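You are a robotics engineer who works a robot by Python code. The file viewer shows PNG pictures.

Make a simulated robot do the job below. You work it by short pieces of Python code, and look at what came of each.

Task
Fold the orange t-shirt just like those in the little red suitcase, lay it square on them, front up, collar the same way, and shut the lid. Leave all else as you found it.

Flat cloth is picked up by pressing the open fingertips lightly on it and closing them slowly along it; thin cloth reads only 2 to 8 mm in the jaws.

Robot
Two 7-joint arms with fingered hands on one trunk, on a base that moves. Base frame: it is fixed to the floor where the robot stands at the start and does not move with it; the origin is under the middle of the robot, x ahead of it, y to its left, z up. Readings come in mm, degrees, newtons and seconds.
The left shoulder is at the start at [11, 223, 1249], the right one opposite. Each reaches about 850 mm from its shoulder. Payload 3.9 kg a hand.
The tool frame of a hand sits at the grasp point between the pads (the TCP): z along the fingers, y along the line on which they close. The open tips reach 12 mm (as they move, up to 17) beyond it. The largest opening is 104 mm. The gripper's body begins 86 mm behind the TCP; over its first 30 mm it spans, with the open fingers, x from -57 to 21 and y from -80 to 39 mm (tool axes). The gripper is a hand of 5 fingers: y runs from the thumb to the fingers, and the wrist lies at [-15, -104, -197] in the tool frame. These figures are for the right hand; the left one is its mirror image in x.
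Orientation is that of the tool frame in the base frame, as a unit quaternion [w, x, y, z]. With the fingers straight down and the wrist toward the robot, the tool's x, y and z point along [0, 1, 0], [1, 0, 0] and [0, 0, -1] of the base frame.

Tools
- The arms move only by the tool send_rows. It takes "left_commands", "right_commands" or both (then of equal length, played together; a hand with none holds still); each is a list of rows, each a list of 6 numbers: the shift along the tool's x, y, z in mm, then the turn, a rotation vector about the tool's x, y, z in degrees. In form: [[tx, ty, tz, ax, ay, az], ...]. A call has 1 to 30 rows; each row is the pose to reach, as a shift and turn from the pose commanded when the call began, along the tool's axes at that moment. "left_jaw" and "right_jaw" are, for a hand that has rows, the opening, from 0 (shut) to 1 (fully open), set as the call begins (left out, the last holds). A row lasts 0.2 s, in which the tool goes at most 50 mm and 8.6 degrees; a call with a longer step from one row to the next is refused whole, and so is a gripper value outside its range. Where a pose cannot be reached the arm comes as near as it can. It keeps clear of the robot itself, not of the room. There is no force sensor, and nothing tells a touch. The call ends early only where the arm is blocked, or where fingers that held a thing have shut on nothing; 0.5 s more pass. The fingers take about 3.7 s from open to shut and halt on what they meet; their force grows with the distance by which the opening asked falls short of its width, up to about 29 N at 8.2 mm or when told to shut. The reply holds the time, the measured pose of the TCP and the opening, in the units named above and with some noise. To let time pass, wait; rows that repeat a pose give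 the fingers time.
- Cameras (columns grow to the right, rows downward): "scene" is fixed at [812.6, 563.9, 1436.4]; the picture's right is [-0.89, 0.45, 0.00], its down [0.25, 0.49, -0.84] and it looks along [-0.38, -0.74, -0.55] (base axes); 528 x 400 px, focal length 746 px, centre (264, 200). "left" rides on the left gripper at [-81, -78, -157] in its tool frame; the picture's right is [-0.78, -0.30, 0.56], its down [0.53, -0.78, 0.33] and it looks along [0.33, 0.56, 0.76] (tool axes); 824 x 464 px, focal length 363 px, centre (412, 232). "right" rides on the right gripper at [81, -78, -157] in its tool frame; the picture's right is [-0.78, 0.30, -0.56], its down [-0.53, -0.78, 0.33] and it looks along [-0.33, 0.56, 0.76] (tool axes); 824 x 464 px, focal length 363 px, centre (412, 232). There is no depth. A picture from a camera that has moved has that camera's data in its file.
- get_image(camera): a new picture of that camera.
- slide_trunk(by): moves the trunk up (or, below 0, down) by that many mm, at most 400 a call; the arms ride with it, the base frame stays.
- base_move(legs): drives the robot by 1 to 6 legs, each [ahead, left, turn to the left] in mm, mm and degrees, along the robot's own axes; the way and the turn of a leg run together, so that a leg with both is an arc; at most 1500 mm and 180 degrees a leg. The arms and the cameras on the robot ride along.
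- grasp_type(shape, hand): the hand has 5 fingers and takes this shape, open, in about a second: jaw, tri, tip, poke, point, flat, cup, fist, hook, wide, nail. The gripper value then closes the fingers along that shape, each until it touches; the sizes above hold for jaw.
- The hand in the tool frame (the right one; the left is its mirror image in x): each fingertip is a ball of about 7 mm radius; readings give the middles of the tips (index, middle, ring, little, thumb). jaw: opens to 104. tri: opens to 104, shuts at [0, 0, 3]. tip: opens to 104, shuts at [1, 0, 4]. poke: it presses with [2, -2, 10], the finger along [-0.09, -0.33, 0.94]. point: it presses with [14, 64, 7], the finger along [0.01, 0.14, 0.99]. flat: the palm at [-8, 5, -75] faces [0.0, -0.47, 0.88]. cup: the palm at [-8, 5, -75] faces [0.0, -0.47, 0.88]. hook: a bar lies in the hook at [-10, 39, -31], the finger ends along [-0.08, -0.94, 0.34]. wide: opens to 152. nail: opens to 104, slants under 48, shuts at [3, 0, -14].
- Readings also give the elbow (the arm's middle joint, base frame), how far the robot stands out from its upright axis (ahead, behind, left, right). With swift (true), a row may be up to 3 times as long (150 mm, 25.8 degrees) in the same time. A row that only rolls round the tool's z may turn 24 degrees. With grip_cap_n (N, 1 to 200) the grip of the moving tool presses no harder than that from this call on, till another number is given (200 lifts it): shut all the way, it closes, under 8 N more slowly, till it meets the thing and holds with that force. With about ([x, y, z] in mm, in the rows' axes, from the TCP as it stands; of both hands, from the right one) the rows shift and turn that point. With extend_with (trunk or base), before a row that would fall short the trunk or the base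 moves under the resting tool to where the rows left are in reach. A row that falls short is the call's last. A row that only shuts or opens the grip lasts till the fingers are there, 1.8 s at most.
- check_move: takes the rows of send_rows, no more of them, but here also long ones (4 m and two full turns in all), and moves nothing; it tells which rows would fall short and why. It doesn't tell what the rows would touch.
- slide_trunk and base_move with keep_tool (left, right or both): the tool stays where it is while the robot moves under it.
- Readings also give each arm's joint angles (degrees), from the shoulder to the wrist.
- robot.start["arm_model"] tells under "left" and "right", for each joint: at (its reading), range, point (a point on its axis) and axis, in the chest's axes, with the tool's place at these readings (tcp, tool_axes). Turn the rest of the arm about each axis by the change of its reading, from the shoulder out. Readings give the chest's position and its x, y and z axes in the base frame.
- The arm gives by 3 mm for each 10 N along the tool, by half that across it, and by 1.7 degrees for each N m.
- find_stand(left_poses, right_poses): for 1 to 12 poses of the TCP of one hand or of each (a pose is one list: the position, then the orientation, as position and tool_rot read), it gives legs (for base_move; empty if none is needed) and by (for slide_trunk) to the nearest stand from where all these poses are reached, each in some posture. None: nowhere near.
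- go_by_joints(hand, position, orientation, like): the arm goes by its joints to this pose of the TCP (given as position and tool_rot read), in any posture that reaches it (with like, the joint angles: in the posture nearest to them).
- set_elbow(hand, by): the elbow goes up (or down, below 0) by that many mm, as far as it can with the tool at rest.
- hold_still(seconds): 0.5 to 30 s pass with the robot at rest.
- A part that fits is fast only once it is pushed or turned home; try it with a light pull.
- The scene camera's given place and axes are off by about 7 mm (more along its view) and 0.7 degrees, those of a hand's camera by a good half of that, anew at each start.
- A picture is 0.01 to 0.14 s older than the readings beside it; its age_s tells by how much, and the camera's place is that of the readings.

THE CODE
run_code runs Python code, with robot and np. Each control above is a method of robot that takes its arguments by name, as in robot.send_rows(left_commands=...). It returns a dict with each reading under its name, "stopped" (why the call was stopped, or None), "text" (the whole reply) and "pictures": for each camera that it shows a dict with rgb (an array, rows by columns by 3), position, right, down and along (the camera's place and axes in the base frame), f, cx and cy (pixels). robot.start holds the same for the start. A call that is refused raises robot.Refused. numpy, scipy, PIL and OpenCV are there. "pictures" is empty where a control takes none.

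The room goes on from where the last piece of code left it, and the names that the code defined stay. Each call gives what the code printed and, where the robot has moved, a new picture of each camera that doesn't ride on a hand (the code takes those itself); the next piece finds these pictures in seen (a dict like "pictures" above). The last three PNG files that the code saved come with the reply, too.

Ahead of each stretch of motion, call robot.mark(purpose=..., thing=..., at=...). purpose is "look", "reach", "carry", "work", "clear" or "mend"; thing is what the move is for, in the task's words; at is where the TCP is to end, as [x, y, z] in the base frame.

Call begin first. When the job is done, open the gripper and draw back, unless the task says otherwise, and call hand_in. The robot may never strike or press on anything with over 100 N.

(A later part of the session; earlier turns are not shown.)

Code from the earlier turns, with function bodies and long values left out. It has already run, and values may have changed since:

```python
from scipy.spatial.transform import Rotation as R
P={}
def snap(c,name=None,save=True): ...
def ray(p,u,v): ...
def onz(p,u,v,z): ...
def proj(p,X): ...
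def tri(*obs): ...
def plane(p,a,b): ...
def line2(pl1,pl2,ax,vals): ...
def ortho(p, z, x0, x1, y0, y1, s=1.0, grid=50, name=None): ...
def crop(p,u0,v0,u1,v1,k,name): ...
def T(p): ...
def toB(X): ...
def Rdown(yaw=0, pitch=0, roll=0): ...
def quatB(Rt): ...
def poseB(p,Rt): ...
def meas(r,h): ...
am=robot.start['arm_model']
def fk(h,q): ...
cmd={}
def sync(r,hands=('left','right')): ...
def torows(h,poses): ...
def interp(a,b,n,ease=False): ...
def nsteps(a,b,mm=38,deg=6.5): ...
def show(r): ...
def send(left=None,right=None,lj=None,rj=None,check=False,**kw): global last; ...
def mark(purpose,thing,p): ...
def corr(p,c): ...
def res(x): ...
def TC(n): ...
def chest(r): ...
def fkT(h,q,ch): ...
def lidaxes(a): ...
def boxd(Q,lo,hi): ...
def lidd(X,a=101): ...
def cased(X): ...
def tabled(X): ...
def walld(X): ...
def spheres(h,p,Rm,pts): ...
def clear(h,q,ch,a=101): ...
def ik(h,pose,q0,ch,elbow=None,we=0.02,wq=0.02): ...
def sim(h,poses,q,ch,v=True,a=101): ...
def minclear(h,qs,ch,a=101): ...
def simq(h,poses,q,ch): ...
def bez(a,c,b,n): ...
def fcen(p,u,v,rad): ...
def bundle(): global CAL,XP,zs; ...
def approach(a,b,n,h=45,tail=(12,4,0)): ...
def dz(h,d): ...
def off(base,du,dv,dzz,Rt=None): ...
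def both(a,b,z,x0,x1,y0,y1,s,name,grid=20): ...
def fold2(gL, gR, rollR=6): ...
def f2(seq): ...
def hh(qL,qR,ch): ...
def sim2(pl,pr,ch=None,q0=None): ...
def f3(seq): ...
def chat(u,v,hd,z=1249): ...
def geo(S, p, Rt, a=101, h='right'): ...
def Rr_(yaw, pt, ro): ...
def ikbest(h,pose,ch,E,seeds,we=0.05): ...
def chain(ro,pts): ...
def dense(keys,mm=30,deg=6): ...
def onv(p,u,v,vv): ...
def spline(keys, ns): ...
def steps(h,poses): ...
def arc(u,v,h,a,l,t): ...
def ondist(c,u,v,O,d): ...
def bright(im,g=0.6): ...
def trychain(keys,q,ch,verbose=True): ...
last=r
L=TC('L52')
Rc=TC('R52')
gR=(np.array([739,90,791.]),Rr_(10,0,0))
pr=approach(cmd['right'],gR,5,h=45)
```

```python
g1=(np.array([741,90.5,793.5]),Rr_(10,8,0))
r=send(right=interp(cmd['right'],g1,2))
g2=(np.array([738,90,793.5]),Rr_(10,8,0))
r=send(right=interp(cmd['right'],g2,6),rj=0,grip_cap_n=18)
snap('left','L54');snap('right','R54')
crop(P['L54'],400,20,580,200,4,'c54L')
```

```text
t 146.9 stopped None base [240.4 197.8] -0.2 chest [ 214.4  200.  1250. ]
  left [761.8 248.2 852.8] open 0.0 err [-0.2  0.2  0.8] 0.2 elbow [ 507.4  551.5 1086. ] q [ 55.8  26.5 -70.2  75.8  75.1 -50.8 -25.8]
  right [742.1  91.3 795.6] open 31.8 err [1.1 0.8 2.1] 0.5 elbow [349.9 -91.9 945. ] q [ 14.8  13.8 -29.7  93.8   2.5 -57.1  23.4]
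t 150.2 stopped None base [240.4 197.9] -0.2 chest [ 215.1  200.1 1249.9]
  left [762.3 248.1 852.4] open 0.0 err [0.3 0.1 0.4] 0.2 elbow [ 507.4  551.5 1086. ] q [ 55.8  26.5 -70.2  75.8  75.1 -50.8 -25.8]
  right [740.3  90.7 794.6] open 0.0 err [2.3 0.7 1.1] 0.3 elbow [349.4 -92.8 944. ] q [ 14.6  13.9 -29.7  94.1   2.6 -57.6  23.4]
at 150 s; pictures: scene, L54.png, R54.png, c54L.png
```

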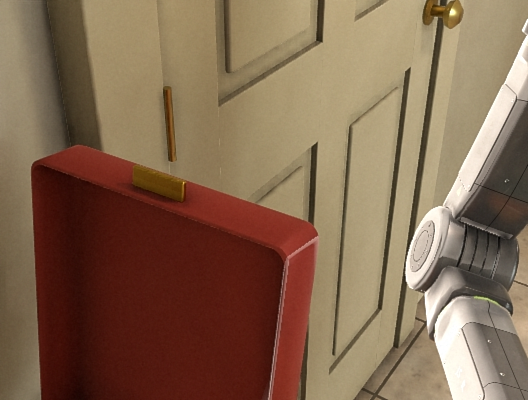

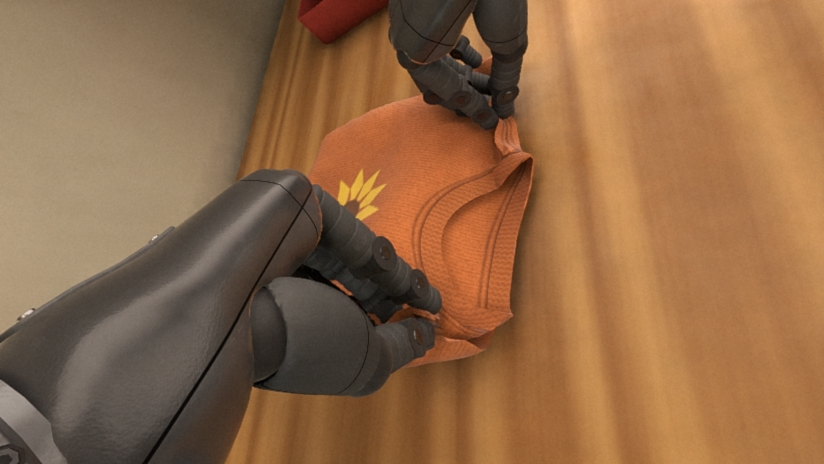

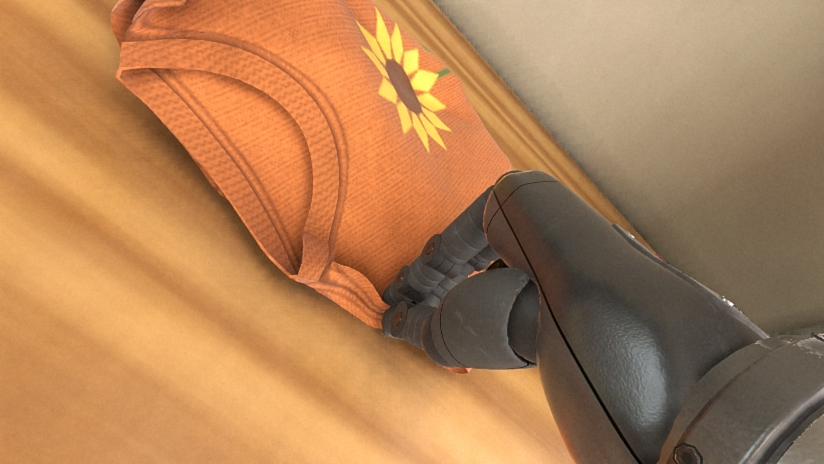

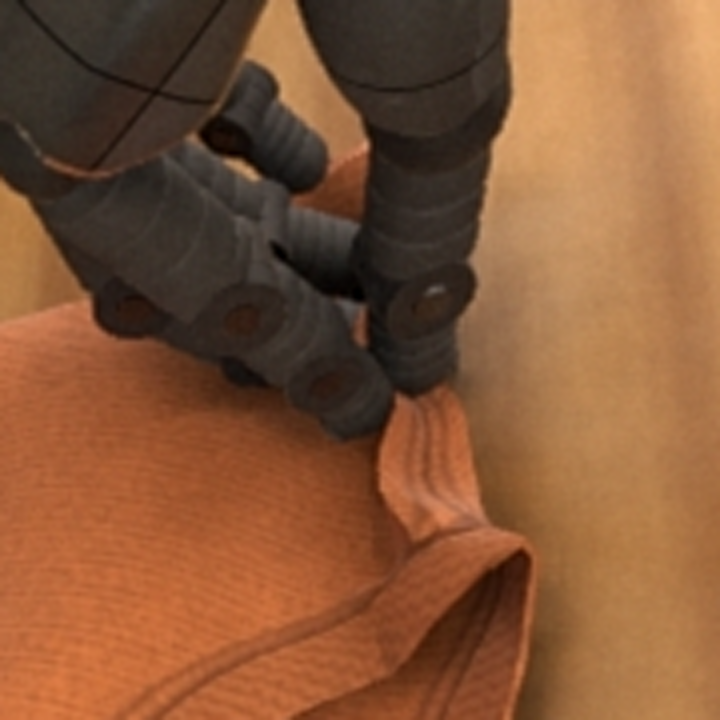

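```python
CH=chest(last)
for (yl,pl_,rl) in [(-45,45,0),(-35,50,0),(-55,35,-25),(-45,40,-15)]:
    kl=[cmd['left'],(np.array([775,235,900.]),Rr_(-63,3,0)),(np.array([850,222,1075.]),Rr_((yl-65)/2,pl_*.55,rl*.5)),(np.array([995,216,1210.]),Rr_(yl,pl_,rl))]
    kr=[cmd['right'],(np.array([760,72,885.]),Rr_(10,12,0)),(np.array([850,46,1078.]),Rr_(10,35,0)),(np.array([995,36,1214.]),Rr_(8,55,0))]
    pl=spline(kl,[4,7,8]);pr=spline(kr,[4,7,8])
    print(yl,pl_,rl,steps('left',pl),steps('right',pr),[int(np.linalg.norm(a[0]-b[0])) for a,b in zip(pl,pr)])
    sim2(pl,pr)
print(np.array(am['left']['range']),np.array(am['right']['range']))
```

```text
-45 45 0 (np.float64(30.0), np.float64(3.8)) (np.float64(32.0), np.float64(3.8)) [167, 165, 164, 164, 165, 166, 168, 170, 172, 174, 176, 177, 178, 178, 179, 179, 179, 179, 180]
L 0.0 [ 78.  10. -43.  42.  92. -36. -44.] [ 575.   462.9 1196. ] {'lid': (341, 21), 'case': (332, 21), 'tab': (102, 21), 'wall': (88, 20)}
R 0.0 [ 56.  11. -19.  75.   9. -34.  15.] [ 529.4  -82.3 1083.9] {'lid': (7, 5), 'case': (167, 20), 'tab': (61, 21), 'wall': (122, 20)}
hands (82, 23, 23)
-35 50 0 (np.float64(30.0), np.float64(4.6)) (np.float64(32.0), np.float64(3.8)) [167, 165, 164, 164, 165, 166, 168, 170, 172, 174, 176, 177, 178, 178, 179, 179, 179, 179, 180]
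L 0.0 [ 74.  14. -50.  56.  68. -22. -11.] [ 566.   487.  1172.5] {'lid': (341, 21), 'case': (332, 21), 'tab': (102, 21), 'wall': (98, 20)}
R 0.0 [ 56.  11. -19.  75.   9. -34.  15.] [ 529.4  -82.3 1083.9] {'lid': (7, 5), 'case': (167, 20), 'tab': (61, 21), 'wall': (122, 20)}
hands (82, 23, 23)
-55 35 -25 (np.float64(30.0), np.float64(3.5)) (np.float64(32.0), np.float64(3.8)) [167, 165, 164, 164, 165, 166, 168, 170, 172, 174, 176, 177, 178, 178, 179, 179, 179, 179, 180]
L 0.0 [ 82.  13. -56.  52.  66. -33. -24.] [ 575.5  475.6 1212.8] {'lid': (341, 21), 'case': (332, 21), 'tab': (102, 21), 'wall': (99, 20)}
R 0.0 [ 56.  11. -19.  75.   9. -34.  15.] [ 529.4  -82.3 1083.9] {'lid': (7, 5), 'case': (167, 20), 'tab': (61, 21), 'wall': (122, 20)}
hands (83, 23, 23)
-45 40 -15 (np.float64(30.0), np.float64(3.7)) (np.float64(32.0), np.float64(3.8)) [167, 165, 164, 164, 165, 166, 168, 170, 172, 174, 176, 177, 178, 178, 179, 179, 179, 179, 180]
L 0.0 [ 79.  13. -55.  55.  60. -31. -11.] [ 573.3  479.5 1201.7] {'lid': (341, 21), 'case': (332, 21), 'tab': (102, 21), 'wall': (98, 20)}
R 0.0 [ 56.  11. -19.  75.   9. -34.  15.] [ 529.4  -82.3 1083.9] {'lid': (7, 5), 'case': (167, 20), 'tab': (61, 21), 'wall': (122, 20)}
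hands (82, 23, 23)
[[ -66.  170.]
 [ -23.  147.]
 [-147.  147.]
 [   2.  144.]
 [-164.  164.]
 [-115.  115.]
 [-172.  172.]] [[ -66.  170.]
 [ -23.  147.]
 [-147.  147.]
 [   2.  144.]
 [-164.  164.]
 [-115.  115.]
 [-172.  172.]]
at 150 s; pictures: none, as the robot has not moved
```

```python
kl=[cmd['left'],(np.array([775,236,900.]),Rr_(-63,3,0)),(np.array([800,228,985.]),Rr_(-60,12,-5))]
kr=[cmd['right'],(np.array([760,72,885.]),Rr_(10,12,0)),(np.array([798,56,985.]),Rr_(10,22,0))]
pl=spline(kl,[4,4]);pr=spline(kr,[4,4])
print(steps('left',pl),steps('right',pr));sim2(pl,pr)
mark('mend','orange t-shirt',pr[-1][0])
r=send(left=pl,right=pr)
snap('left','L55');snap('right','R55')
```

```text
(np.float64(24.5), np.float64(3.0)) (np.float64(27.8), np.float64(2.7))
L 0.0 [ 62.  30. -64.  86.  70. -49. -13.] [ 517.6  567.8 1120.7] {'lid': (342, 21), 'case': (333, 21), 'tab': (103, 21), 'wall': (265, 20)}
R 0.0 [ 26.  18. -23. 109.  10. -68.  20.] [ 406.1 -120.6  976.7] {'lid': (57, 10), 'case': (167, 20), 'tab': (61, 21), 'wall': (228, 5)}
hands (84, 23, 23)
t 152.2 stopped None base [240.4 197.9] -0.2 chest [ 215.8  199.7 1249.9]
  left [800.2 227.9 985.1] open 0.0 err [ 0.2 -0.1  0.1] 0.3 elbow [ 517.1  567.9 1118. ] q [ 61.7  29.5 -63.3  87.   69.3 -50.5 -12.7]
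  right [799.6  55.5 984. ] open 0.0 err [ 1.6 -0.5 -1. ] 0.5 elbow [ 406.7 -119.7  977. ] q [ 26.2  18.2 -22.4 108.7  11.  -68.2  19.4]
at 154 s; pictures: scene, L55.png, R55.png
```

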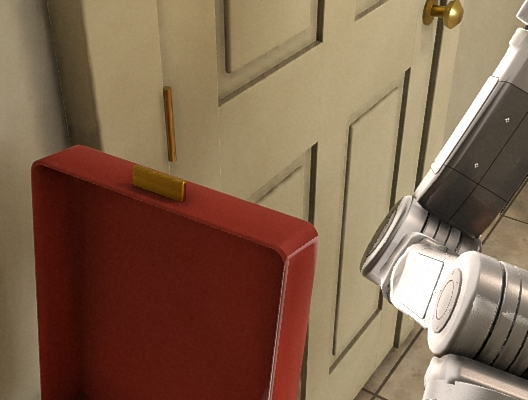

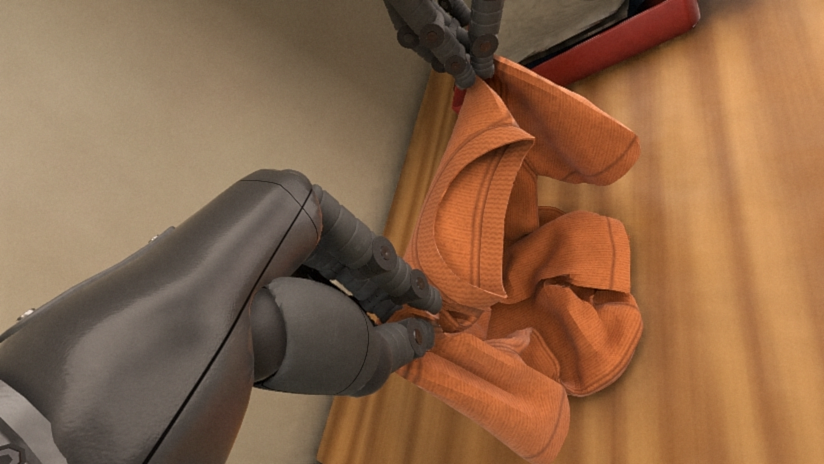

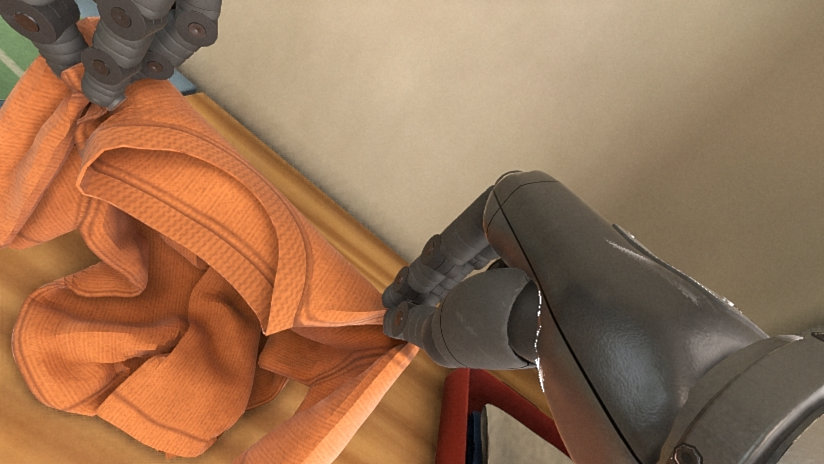

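```python
r=robot.base_move(legs=[[-6,82,0]],keep_tool='both');last=r;sync(r);show(r);CH=chest(r)
kl=[cmd['left'],(np.array([870,222,1115.]),Rr_(-55,28,-15)),(np.array([1010,218,1212.]),Rr_(-50,38,-22))]
kr=[cmd['right'],(np.array([870,44,1118.]),Rr_(10,38,0)),(np.array([1010,36,1216.]),Rr_(8,52,0))]
pl=spline(kl,[6,7]);pr=spline(kr,[6,7])
print(steps('left',pl),steps('right',pr));sim2(pl,pr)
```

```text
t 160.5 stopped None base [237.6 280.2] -0.3 chest [ 210.1  279.1 1249.7]
  left [800.8 225.9 984.9] open 0.0 err [0. 0. 0.] 0.0 elbow [ 537.9  583.4 1116. ] q [ 63.8  17.4 -65.5  79.7  62.2 -50.8  -6.5]
  right [799.7  54.1 984. ] open 0.0 err [0. 0. 0.] 0.0 elbow [383.9 -93.4 993. ] q [ 24.5  28.4 -15.9 107.1  23.5 -62.9  14.6]
(np.float64(25.3), np.float64(3.6)) (np.float64(26.2), np.float64(2.8))
L 0.0 [ 85.  -2. -55.  35.  59. -27. -20.] [ 575.   470.4 1231.5] {'lid': (358, 21), 'case': (382, 21), 'tab': (253, 22), 'wall': (85, 20)}
R 0.0 [ 61.  18. -18.  66.  27. -33.   2.] [ 529.5  -41.9 1111.8] {'lid': (39, 5), 'case': (247, 5), 'tab': (184, 5), 'wall': (105, 20)}
hands (79, 23, 23)
at 161 s; pictures: scene
```

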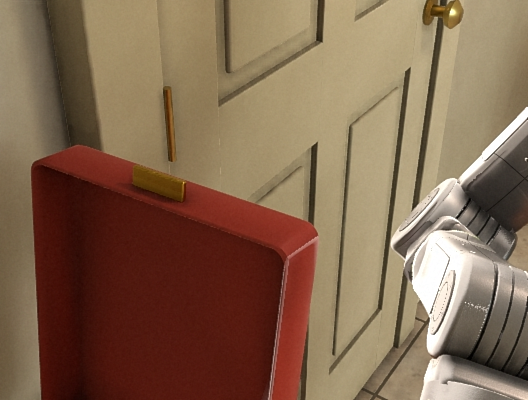

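```python
kr=[cmd['right'],(np.array([870,44,1118.]),Rr_(3,36,0)),(np.array([1010,36,1216.]),Rr_(-4,50,0))]
pr=spline(kr,[6,7]);sim2(pl,pr)
mark('mend','orange t-shirt',pr[-1][0])
r=send(left=pl[:8],right=pr[:8])
print(clear('right',r['right_joint angles'],chest(r)))
sim2(pl[8:],pr[8:],chest(r))
snap('left','L56');snap('right','R56')
```

```text
L 0.0 [ 85.  -2. -55.  35.  59. -27. -20.] [ 575.   470.4 1231.5] {'lid': (358, 21), 'case': (382, 21), 'tab': (253, 22), 'wall': (85, 20)}
R 0.0 [ 60.  12. -16.  68.  -1. -40.  21.] [ 535.8  -10.5 1106.6] {'lid': (59, 5), 'case': (243, 5), 'tab': (182, 5), 'wall': (104, 21)}
hands (44, 23, 23)
t 163.9 stopped None base [237.6 280.1] -0.3 chest [ 211.2  279.7 1249.8]
  left [ 904.9  221.8 1147.9] open 0.0 err [0.5 0.9 0. ] 0.3 elbow [ 560.   559.9 1161. ] q [ 72.3  12.9 -57.2  73.7  46.8 -41.9   0.9]
  right [ 904.8   42.2 1151.7] open 0.0 err [0.2 0.9 0.2] 0.3 elbow [ 475.9  -53.7 1042. ] q [ 44.3  20.7 -15.2  96.9  10.3 -59.   18.4]
{'lid': (64, 7), 'case': (243, 5), 'tab': (198, 5), 'wall': (204, 21)}
L 0.0 [ 85.  -2. -54.  35.  58. -27. -19.] [ 575.9  471.2 1229.8] {'lid': (384, 23), 'case': (487, 21), 'tab': (324, 5), 'wall': (85, 20)}
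R 0.0 [ 60.  12. -16.  69.  -1. -41.  21.] [ 536.3  -10.2 1105.8] {'lid': (59, 5), 'case': (244, 5), 'tab': (207, 5), 'wall': (104, 21)}
hands (44, 23, 23)
at 166 s; pictures: scene, L56.png, R56.png
```

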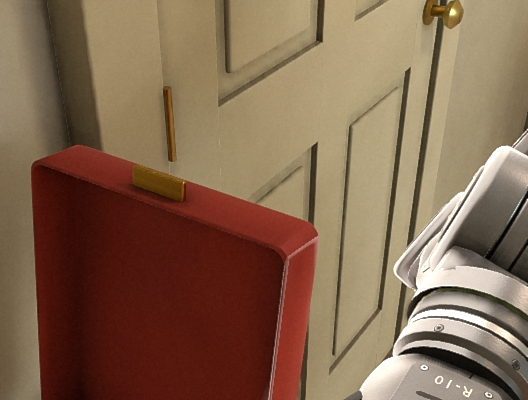

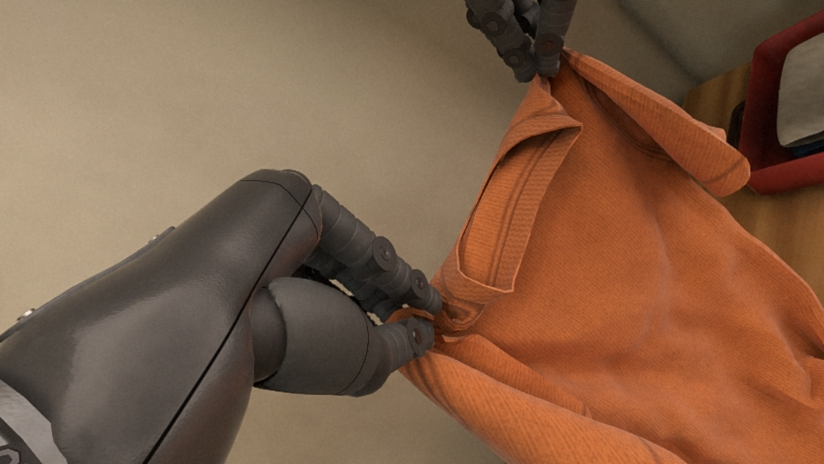

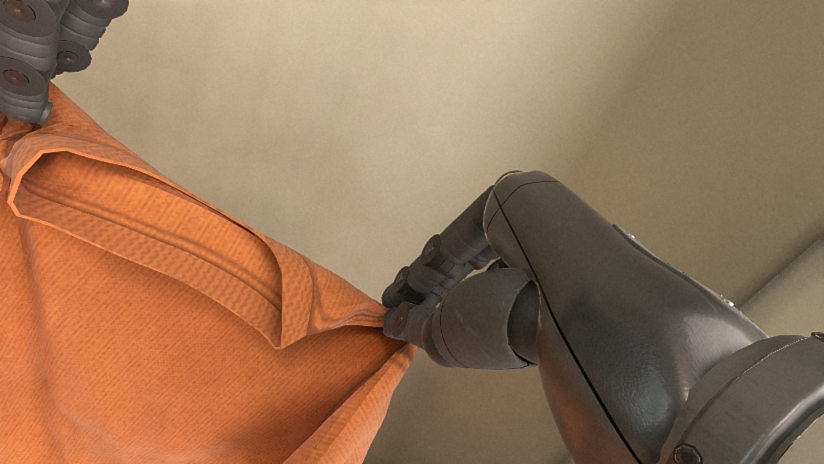

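```python
r=send(left=pl[8:],right=pr[8:])
print(clear('right',r['right_joint angles'],chest(r)))
snap('left','L57');snap('right','R57')
```

```text
t 171.5 stopped None base [237.6 280.1] -0.3 chest [ 211.7  279.8 1249.8]
  left [1010.4  219.1 1212.1] open 0.0 err [0.4 1.1 0.1] 0.2 elbow [ 575.8  478.5 1234. ] q [ 85.6  -1.2 -58.6  36.4  59.9 -26.3 -16.5]
  right [1009.5   37.4 1216.5] open 0.0 err [-0.5  1.4  0.5] 0.4 elbow [ 534.6   -9.6 1106. ] q [ 60.   12.6 -16.1  69.6   0.2 -41.2  19.8]
{'lid': (64, 5), 'case': (272, 5), 'tab': (258, 5), 'wall': (107, 21)}
at 173 s; pictures: scene, L57.png, R57.png
```

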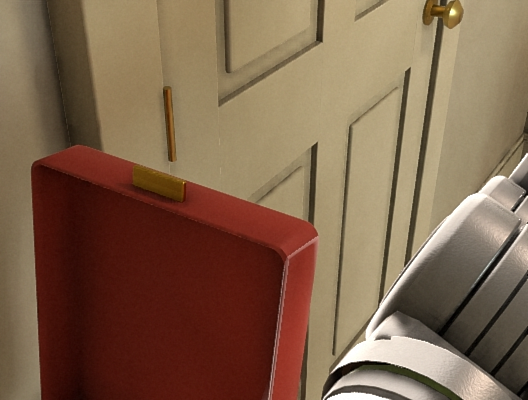

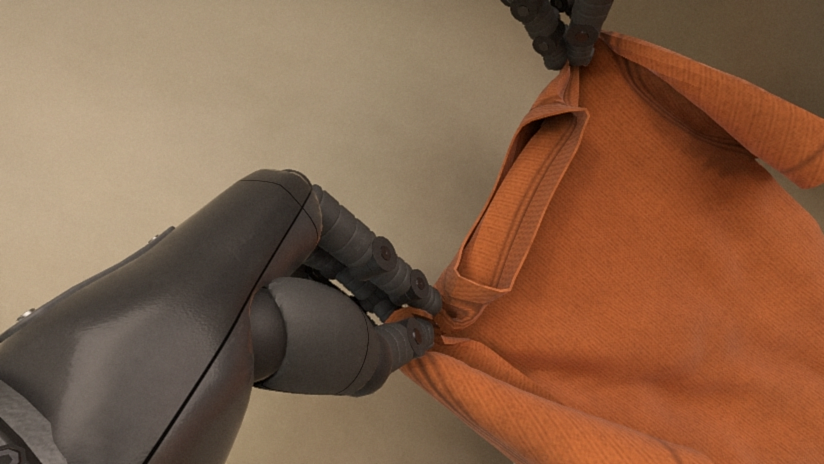

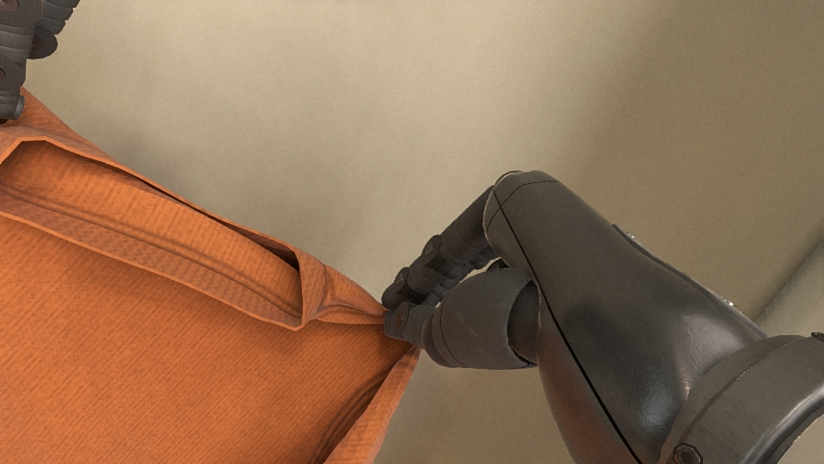

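```python
CH=chest(last)
kl=[cmd['left'],(np.array([985,217,1172.]),Rr_(-51,35,-20)),(np.array([890,216,1090.]),Rr_(-54,24,-13)),(np.array([765,216,985.]),Rr_(-58,10,-5))]
kr=[cmd['right'],(np.array([985,38,1176.]),Rr_(-3,46,0)),(np.array([890,38,1093.]),Rr_(0,33,0)),(np.array([765,38,987.]),Rr_(3,17,0))]
pl=spline(kl,[3,5,7]);pr=spline(kr,[3,5,7])
print(steps('left',pl),steps('right',pr));sim2(pl,pr)
mark('mend','orange t-shirt',pr[-1][0])
r=send(left=pl,right=pr)
snap('left','L58');snap('right','R58')
```

```text
(np.float64(27.1), np.float64(3.1)) (np.float64(27.3), np.float64(2.9))
L 0.0 [ 64.  19. -69.  88.  55. -54.   6.] [ 537.2  589.  1117.5] {'lid': (329, 21), 'case': (359, 21), 'tab': (230, 21), 'wall': (90, 20)}
R 0.0 [ 22.  27. -13. 114.  18. -75.  20.] [374.4 -90.3 983.7] {'lid': (65, 5), 'case': (230, 20), 'tab': (177, 5), 'wall': (110, 21)}
hands (45, 23, 23)
t 177.0 stopped None base [237.6 280.1] -0.3 chest [ 209.7  279.6 1249.2]
  left [764.8 218.  985. ] open 0.0 err [-0.2  2.   0. ] 0.1 elbow [ 534.4  591.3 1114. ] q [ 63.5  18.8 -68.1  88.5  55.  -54.2   5.4]
  right [764.3  38.4 987.5] open 0.0 err [-0.7  0.4  0.5] 0.4 elbow [372.  -89.9 984. ] q [ 21.6  27.5 -13.2 114.6  17.6 -74.4  20.3]
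at 179 s; pictures: scene, L58.png, R58.png
```

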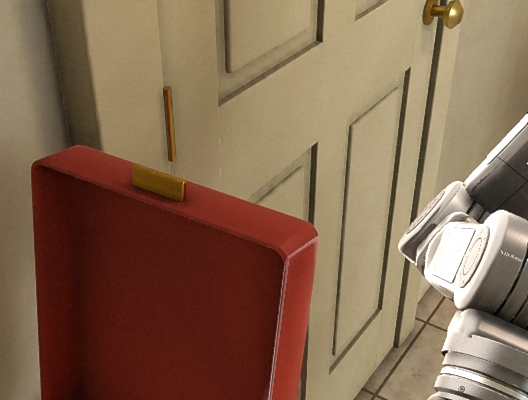

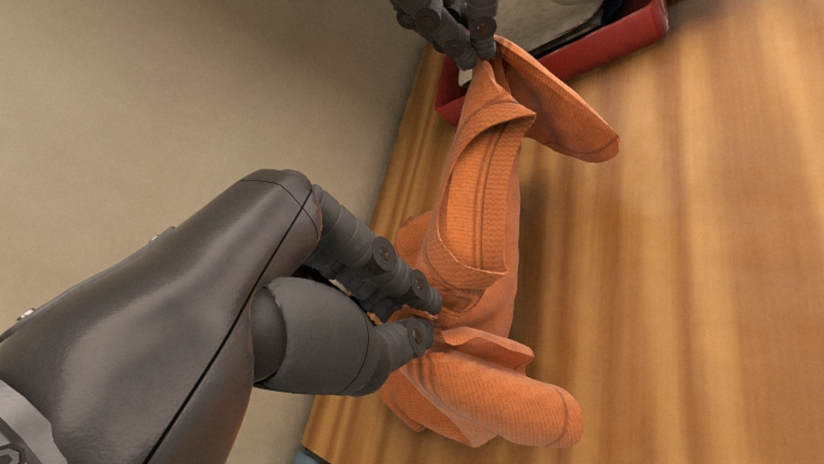

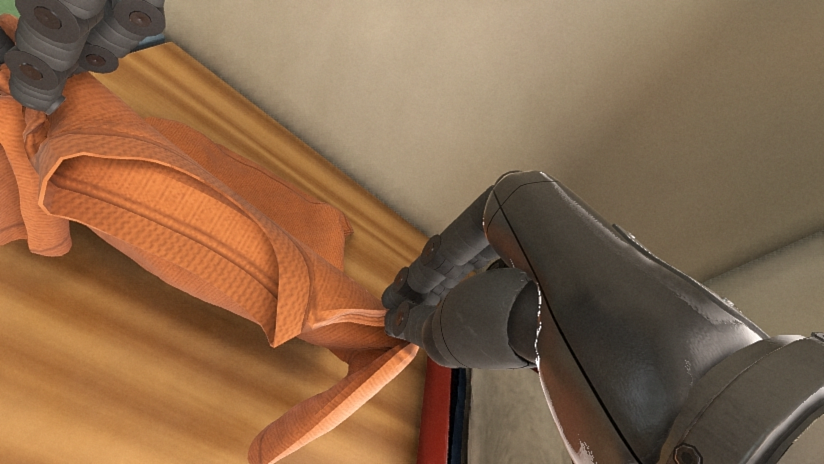

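```python
both('L58','R58',786,660,1120,-120,380,1.2,'o58',grid=50)
L=TC('L58');Rc=TC('R58')
print('R sleeve tip',tri((L,615,152),(Rc,252,452)))
print('L sleeve fold',tri((L,531,352),(Rc,68,252)))
print('hem R',onz(Rc,350,225,786),onz(L,397,232,786),'L',onz(L,383,390,786),onz(L,418,430,786),onz(L,474,446,786))
```

```text
R sleeve tip (array([718.7,  46.5, 851.2]), [array([ 0.2, -0.1]), array([ 0.1, -0.2])])
L sleeve fold (array([779.9, 207.1, 840.5]), [array([-2.6, -0.5]), array([-2.4,  2.4])])
hem R [1023.6   35.8  786. ] [1039.3   48.4  786. ] L [987.3 264.9 786. ] [921.  292.2 786. ] [851.3 288.3 786. ]
at 179 s; pictures: o58.png
```

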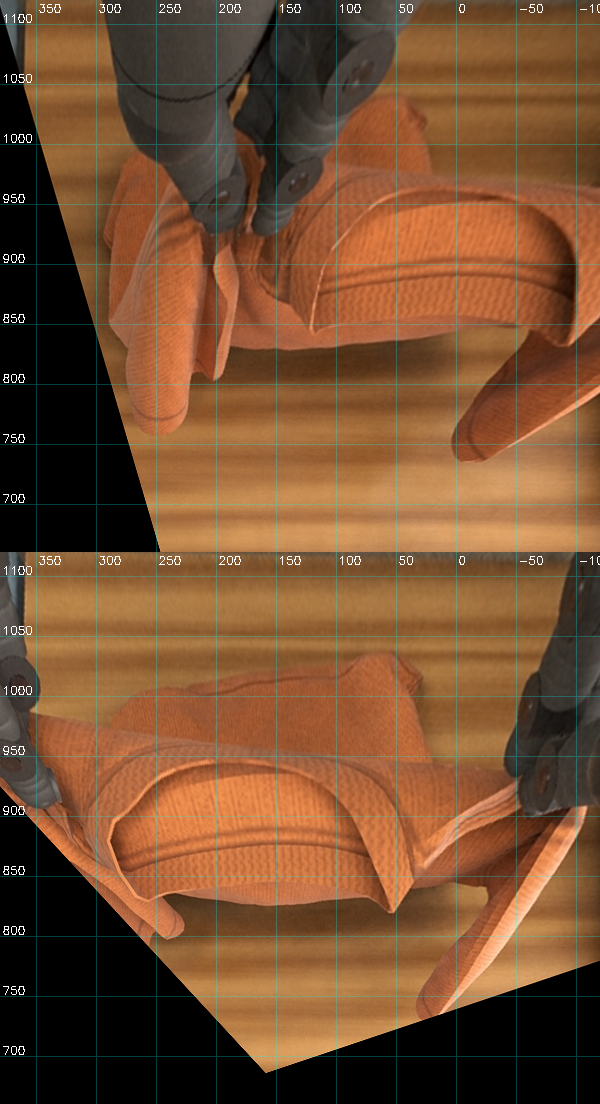

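```python
CH=chest(last)
kl=[cmd['left'],(np.array([672,220,892.]),Rr_(-62,4,-2)),(np.array([590,222,806.]),Rr_(-66,0,0))]
kr=[cmd['right'],(np.array([668,42,892.]),Rr_(6,11,0)),(np.array([583,44,803.]),Rr_(8,6,0))]
pl=spline(kl,[6,7]);pr=spline(kr,[6,7])
print(steps('left',pl),steps('right',pr));sim2(pl,pr)
mark('mend','orange t-shirt',pr[-1][0])
r=send(left=pl,right=pr)
snap('left','L59');snap('right','R59')
both('L59','R59',786,500,1060,-120,380,1.2,'o59',grid=50)
```

```text
(np.float64(23.0), np.float64(1.4)) (np.float64(23.8), np.float64(1.2))
L 0.0 [ 44.  23. -80. 100.  41. -51.  11.] [ 466.   610.1 1029.9] {'lid': (306, 21), 'case': (314, 21), 'tab': (47, 21), 'wall': (314, 20)}
R 0.0 [-16.  31. -12. 122.  11. -56.  21.] [ 185.1 -110.7  973. ] {'lid': (84, 11), 'case': (137, 20), 'tab': (47, 21), 'wall': (237, 5)}
hands (78, 23, 23)
t 182.6 stopped None base [237.6 280.1] -0.3 chest [ 208.   279.6 1249.1]
  left [589.2 223.5 806. ] open 0.0 err [-0.8  1.5  0. ] 0.1 elbow [ 465.5  612.3 1029. ] q [ 44.1  22.9 -80.2 100.3  40.5 -51.2  10.8]
  right [582.8  44.2 803. ] open 0.0 err [-0.2  0.2  0. ] 0.3 elbow [ 184.2 -108.9  974. ] q [-16.7  31.3 -12.  122.2  11.  -55.2  20.9]
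at 183 s; pictures: scene, L59.png, R59.png, o59.png
```

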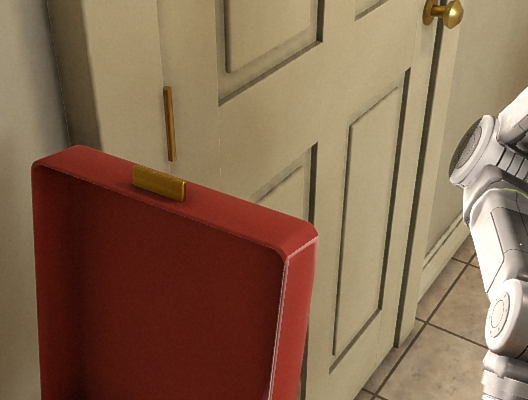

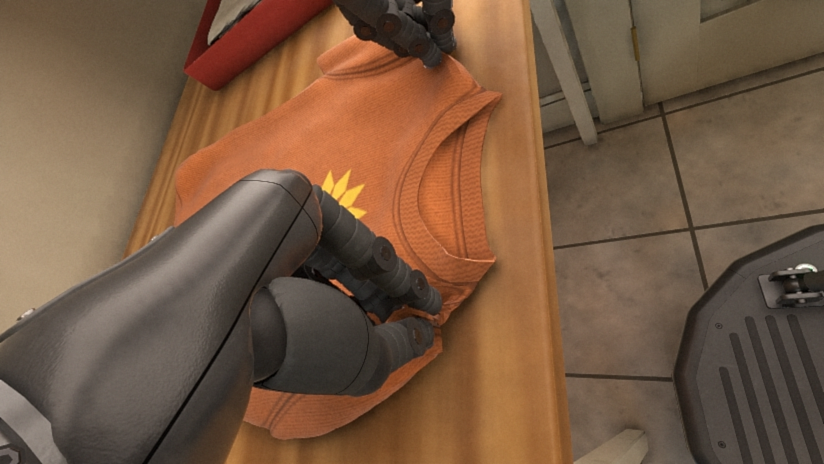

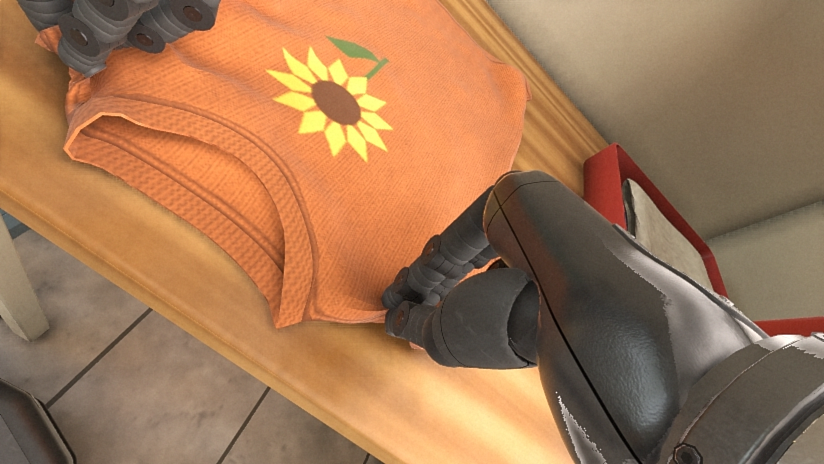

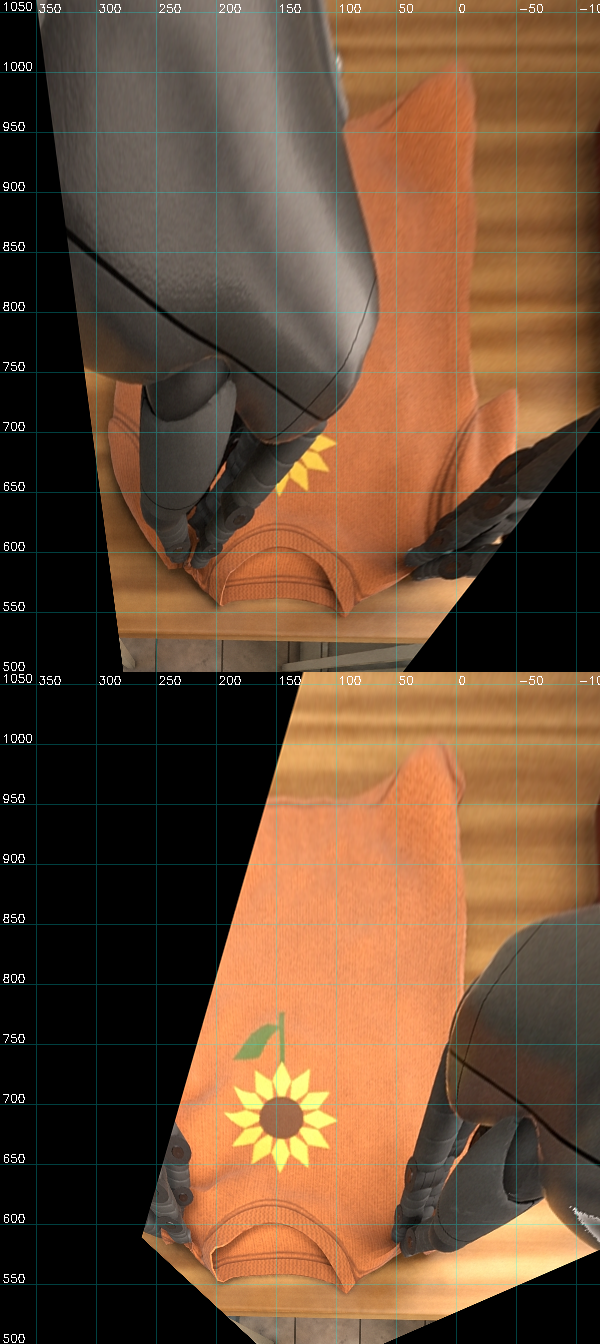

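```python
CH=chest(last)
l0=cmd['left'];r0=cmd['right']
pl=[off(l0,0,3,-2),off(l0,0,6,-2),off(l0,0,8,0),off(l0,0,9,4),off(l0,0,10,14)]
pr=[off(r0,-2,0,-1),off(r0,-5,0,-1),off(r0,-7,0,0),off(r0,-8,0,5),off(r0,-8,0,15)]
pl+=bez(pl[-1],[595,240,930],(np.array([770,265,965.]),Rr_(-62,0,0)),9)
pr+=bez(pr[-1],[575,48,900],(np.array([600,75,965.]),Rr_(-10,0,0)),9)
print(steps('left',pl),steps('right',pr));sim2(pl,pr)
mark('clear','orange t-shirt',pl[-1][0])
r=send(left=pl,right=pr,lj=0.42,rj=0.42)
snap('left','L60');snap('right','R60')
both('L60','R60',786,500,1060,-120,380,1.2,'o60',grid=50)
```

```text
(np.float64(38.2), np.float64(0.4)) (np.float64(18.1), np.float64(2.1))
L 0.0 [ 66.  19. -67.  78.  71. -62. -11.] [ 537.2  592.  1127.5] {'lid': (311, 21), 'case': (320, 21), 'tab': (45, 21), 'wall': (287, 20)}
R 0.0 [  11.   20.  -16.  138.    5. -110.   33.] [322.7 -49.8 948. ] {'lid': (123, 18), 'case': (141, 20), 'tab': (46, 21), 'wall': (234, 5)}
hands (84, 23, 23)
t 186.4 stopped None base [237.6 280.1] -0.3 chest [ 209.7  280.1 1249.5]
  left [771.2 266.1 964.6] open 44.6 err [ 1.2  1.1 -0.4] 0.3 elbow [ 539.2  595.4 1128. ] q [ 66.   19.5 -67.4  78.7  71.2 -61.8 -10.5]
  right [600.9  76.3 964.3] open 43.3 err [ 0.9  1.3 -0.7] 0.1 elbow [322.6 -47.9 948. ] q [  10.7   19.7  -16.2  138.3    4.4 -109.7   32.4]
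at 186 s; pictures: scene, L60.png, R60.png, o60.png
```

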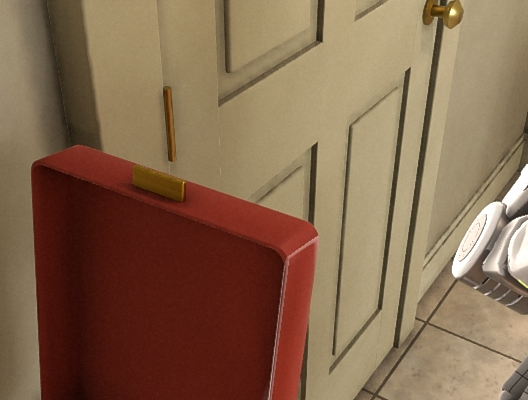

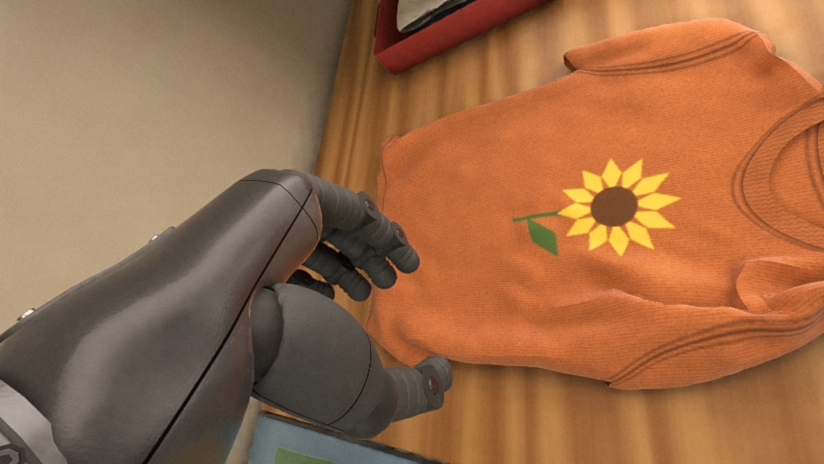

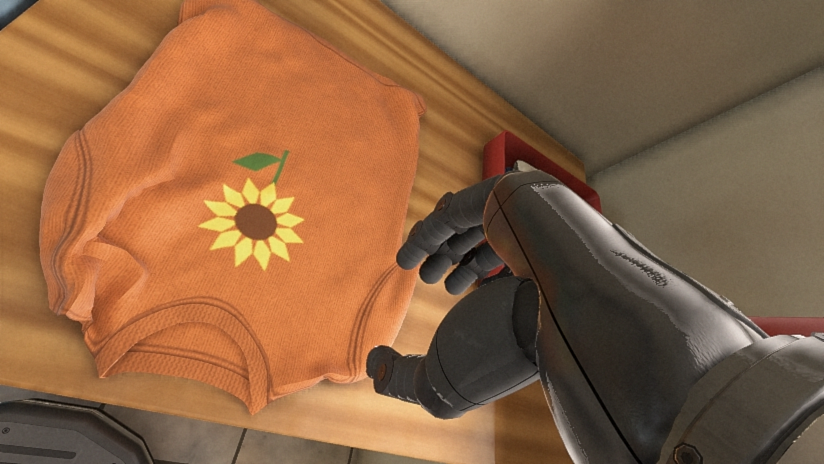

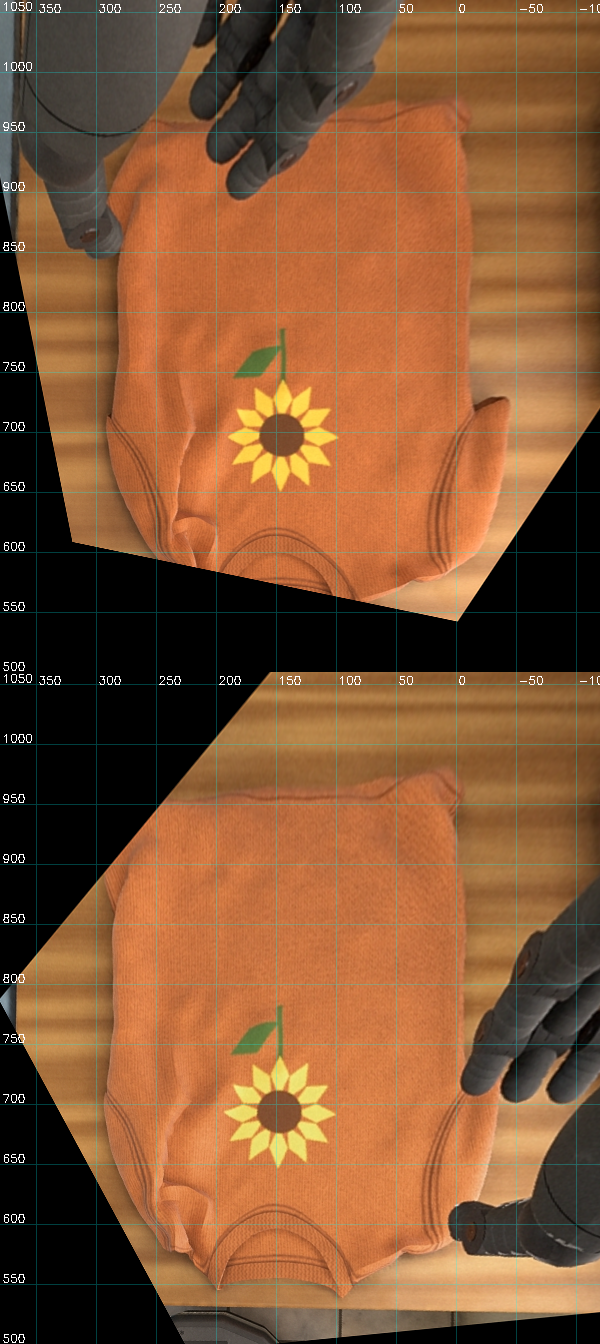

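```python
crop(P['R60'],20,100,240,400,3,'c60a');crop(P['R60'],170,0,450,140,4,'c60b');crop(P['L60'],340,110,824,410,2,'c60c')
```

```text
at 186 s; pictures: c60a.png, c60b.png, c60c.png
```

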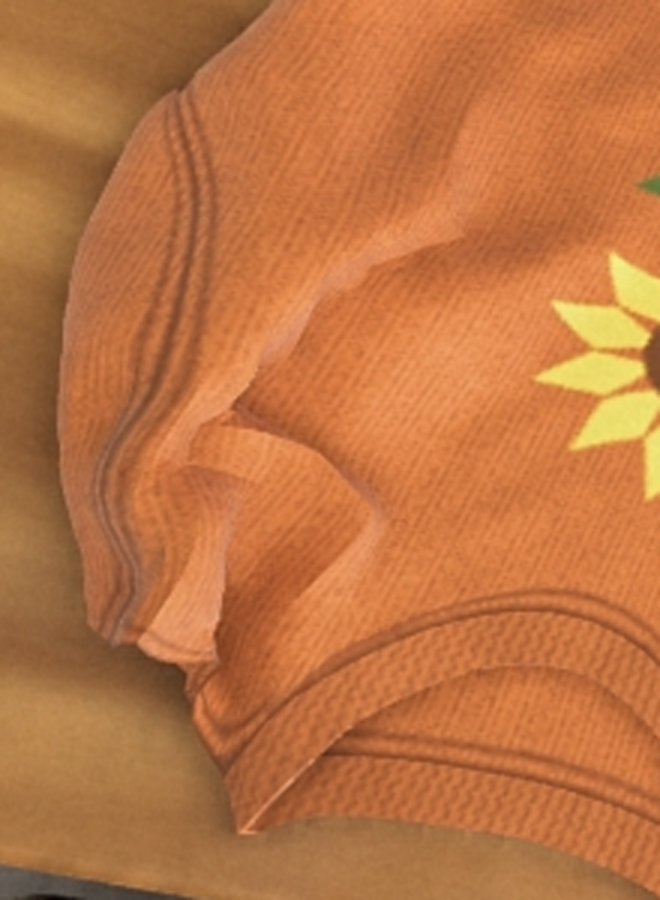

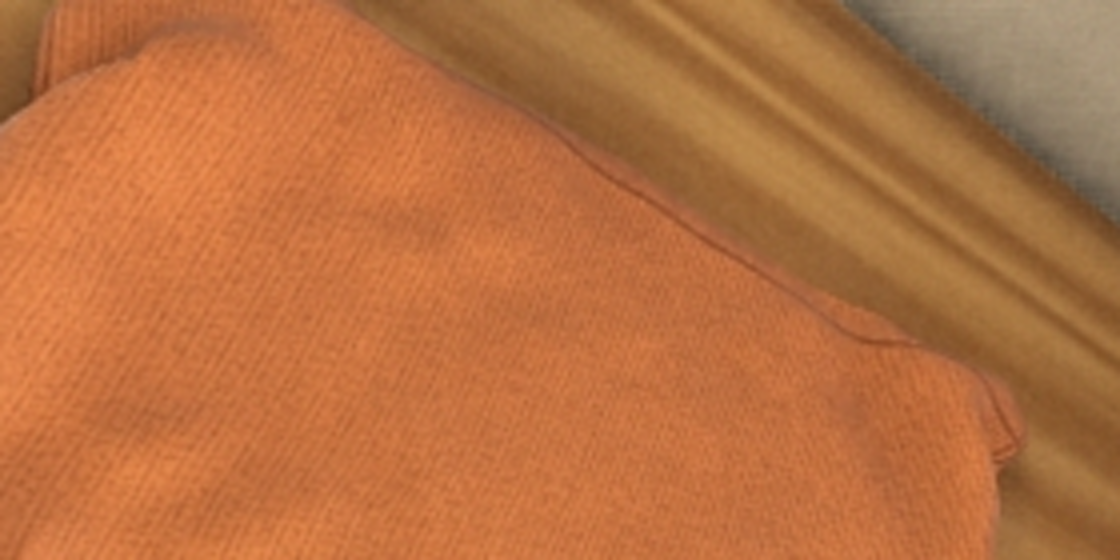

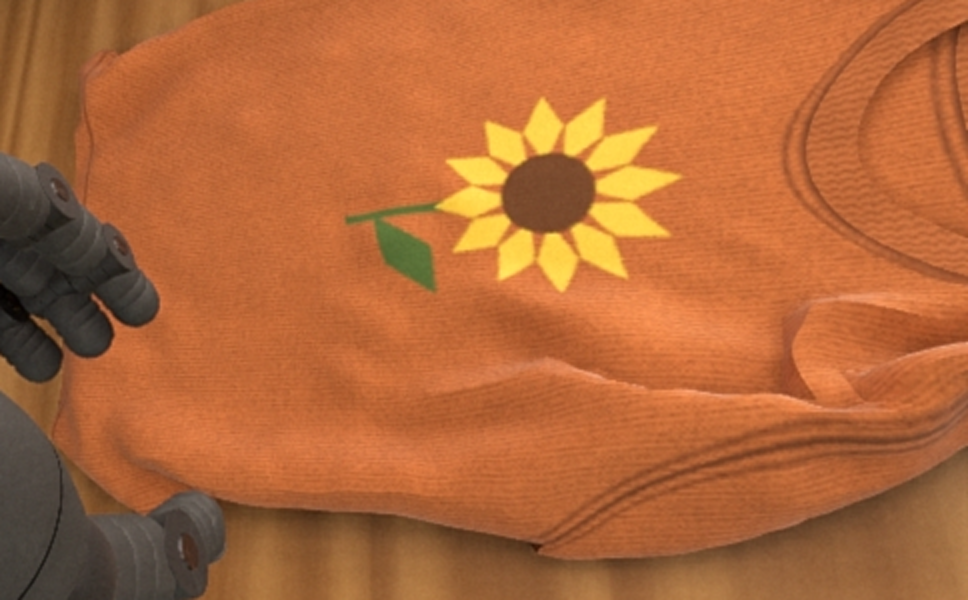

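```python
def Rfold(h,lean,ro=0,yw=None):
    # lean>0: fingers point to -v (wrist to +v). ro>0: wrist leans toward the robot (-u)
    base=Rdown(yw if yw is not None else (-90 if h=='left' else 90),0,0)
    return R.from_euler('x',-lean,degrees=True).as_matrix()@R.from_euler('y',-ro,degrees=True).as_matrix()@base
print(Rfold('left',20,10)[:,2],Rfold('right',20,10)[:,2])
def foldkeys(h,u,ro,yw=None):
    ks=[(233,860,0),(220,793,0),(80,945,10),(215,830,25),(300,800,25),(300,860,10),(150,860,0),(165,793,0),(310,950,-10),(165,800,-20),(145,860,-10)]
    return [(np.array([u,v,z],float),Rfold(h,l,ro,yw)) for v,z,l in ks]
def evalchain(h,keys,q,ch,q0pose=None):
    qs_all=[];emax=0
    ks=[fkT(h,q,ch)[:2]]+keys
    for i,(a,b) in enumerate(zip(ks[:-1],ks[1:])):
        qs,e=simq(h,dense([a,b],60,12),q,ch);q=qs[-1];qs_all+=qs;emax=max(emax,e) if i>0 else 0
    Q=np.array(qs_all);rg=np.array(am[h]['range'],float)
    mg=np.minimum(Q-rg[:,0],rg[:,1]-Q).min(0)
    return round(emax,1),mg.round(),minclear(h,qs_all,ch)
for st in [(238,280,-35,1129),(250,230,-35,1129),(260,180,-35,1129),(260,180,-25,1129),(260,180,-35,1190),(260,180,-45,1190),(260,180,-45,1249)]:
    ch=chat(*st);print(st,'leg',round(np.hypot(545-st[0],325-st[1])))
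    print('  L',evalchain('left',foldkeys('left',925,6),last['left_joint angles'],ch))
    print('  R',evalchain('right',foldkeys('right',591,0),last['right_joint angles'],ch))
```

```text
[ 0.2 -0.3 -0.9] [ 0.2 -0.3 -0.9]
(238, 280, -35, 1129) leg 310
  L (np.float64(0.0), array([93., 45., 81., 29., 45., 29., 84.]), {'lid': (88, 21), 'case': (99, 20), 'tab': (26, 21), 'wall': (148, 20)})
  R (np.float64(0.0), array([78.,  0., 69.,  5., 76.,  0., 98.]), {'lid': (81, 13), 'case': (145, 13), 'tab': (22, 21), 'wall': (279, 20)})
(250, 230, -35, 1129) leg 310
  L (np.float64(0.0), array([98., 50., 81., 48., 38., 29., 81.]), {'lid': (49, 21), 'case': (67, 21), 'tab': (26, 21), 'wall': (148, 20)})
  R (np.float64(17.4), array([ 78.,   0.,  57.,   5.,  61.,   0., 102.]), {'lid': (69, 11), 'case': (145, 13), 'tab': (25, 21), 'wall': (200, 5)})
(260, 180, -35, 1129) leg 320
  L (np.float64(0.0), array([94., 50., 81., 54., 31., 28., 76.]), {'lid': (17, 21), 'case': (45, 21), 'tab': (26, 21), 'wall': (148, 20)})
  R (np.float64(41.0), array([ 77.,   0.,  57.,   4.,  60.,   0., 107.]), {'lid': (53, 10), 'case': (145, 13), 'tab': (28, 21), 'wall': (160, 5)})
(260, 180, -25, 1129) leg 320
  L (np.float64(0.0), array([96., 49., 82., 40., 46., 27., 76.]), {'lid': (108, 21), 'case': (90, 21), 'tab': (26, 21), 'wall': (148, 20)})
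  R (np.float64(12.6), array([ 78.,   0.,  57.,   5.,  71.,   0., 114.]), {'lid': (49, 10), 'case': (133, 20), 'tab': (25, 21), 'wall': (153, 5)})
(260, 180, -35, 1190) leg 320
  L (np.float64(0.0), array([95., 50., 81., 42., 33., 37., 67.]), {'lid': (27, 21), 'case': (98, 21), 'tab': (26, 21), 'wall': (148, 20)})
  R (np.float64(38.9), array([76.,  0., 57.,  5., 66.,  7., 99.]), {'lid': (62, 10), 'case': (145, 13), 'tab': (28, 21), 'wall': (180, 5)})
(260, 180, -45, 1190) leg 320
  L (np.float64(0.0), array([69., 52., 81., 46.,  6., 48., 58.]), {'lid': (-36, 21), 'case': (93, 21), 'tab': (26, 21), 'wall': (148, 20)})
  R (np.float64(62.1), array([76.,  0., 56.,  4., 51.,  8., 90.]), {'lid': (65, 11), 'case': (145, 13), 'tab': (27, 21), 'wall': (161, 20)})
(260, 180, -45, 1249) leg 320
  L (np.float64(0.0), array([72., 51., 80., 37., 18., 48., 54.]), {'lid': (-29, 21), 'case': (132, 21), 'tab': (26, 21), 'wall': (148, 20)})
  R (np.float64(59.7), array([75.,  0., 57.,  5., 57.,  9., 81.]), {'lid': (72, 11), 'case': (145, 13), 'tab': (29, 21), 'wall': (161, 20)})
at 186 s; pictures: none, as the robot has not moved
```

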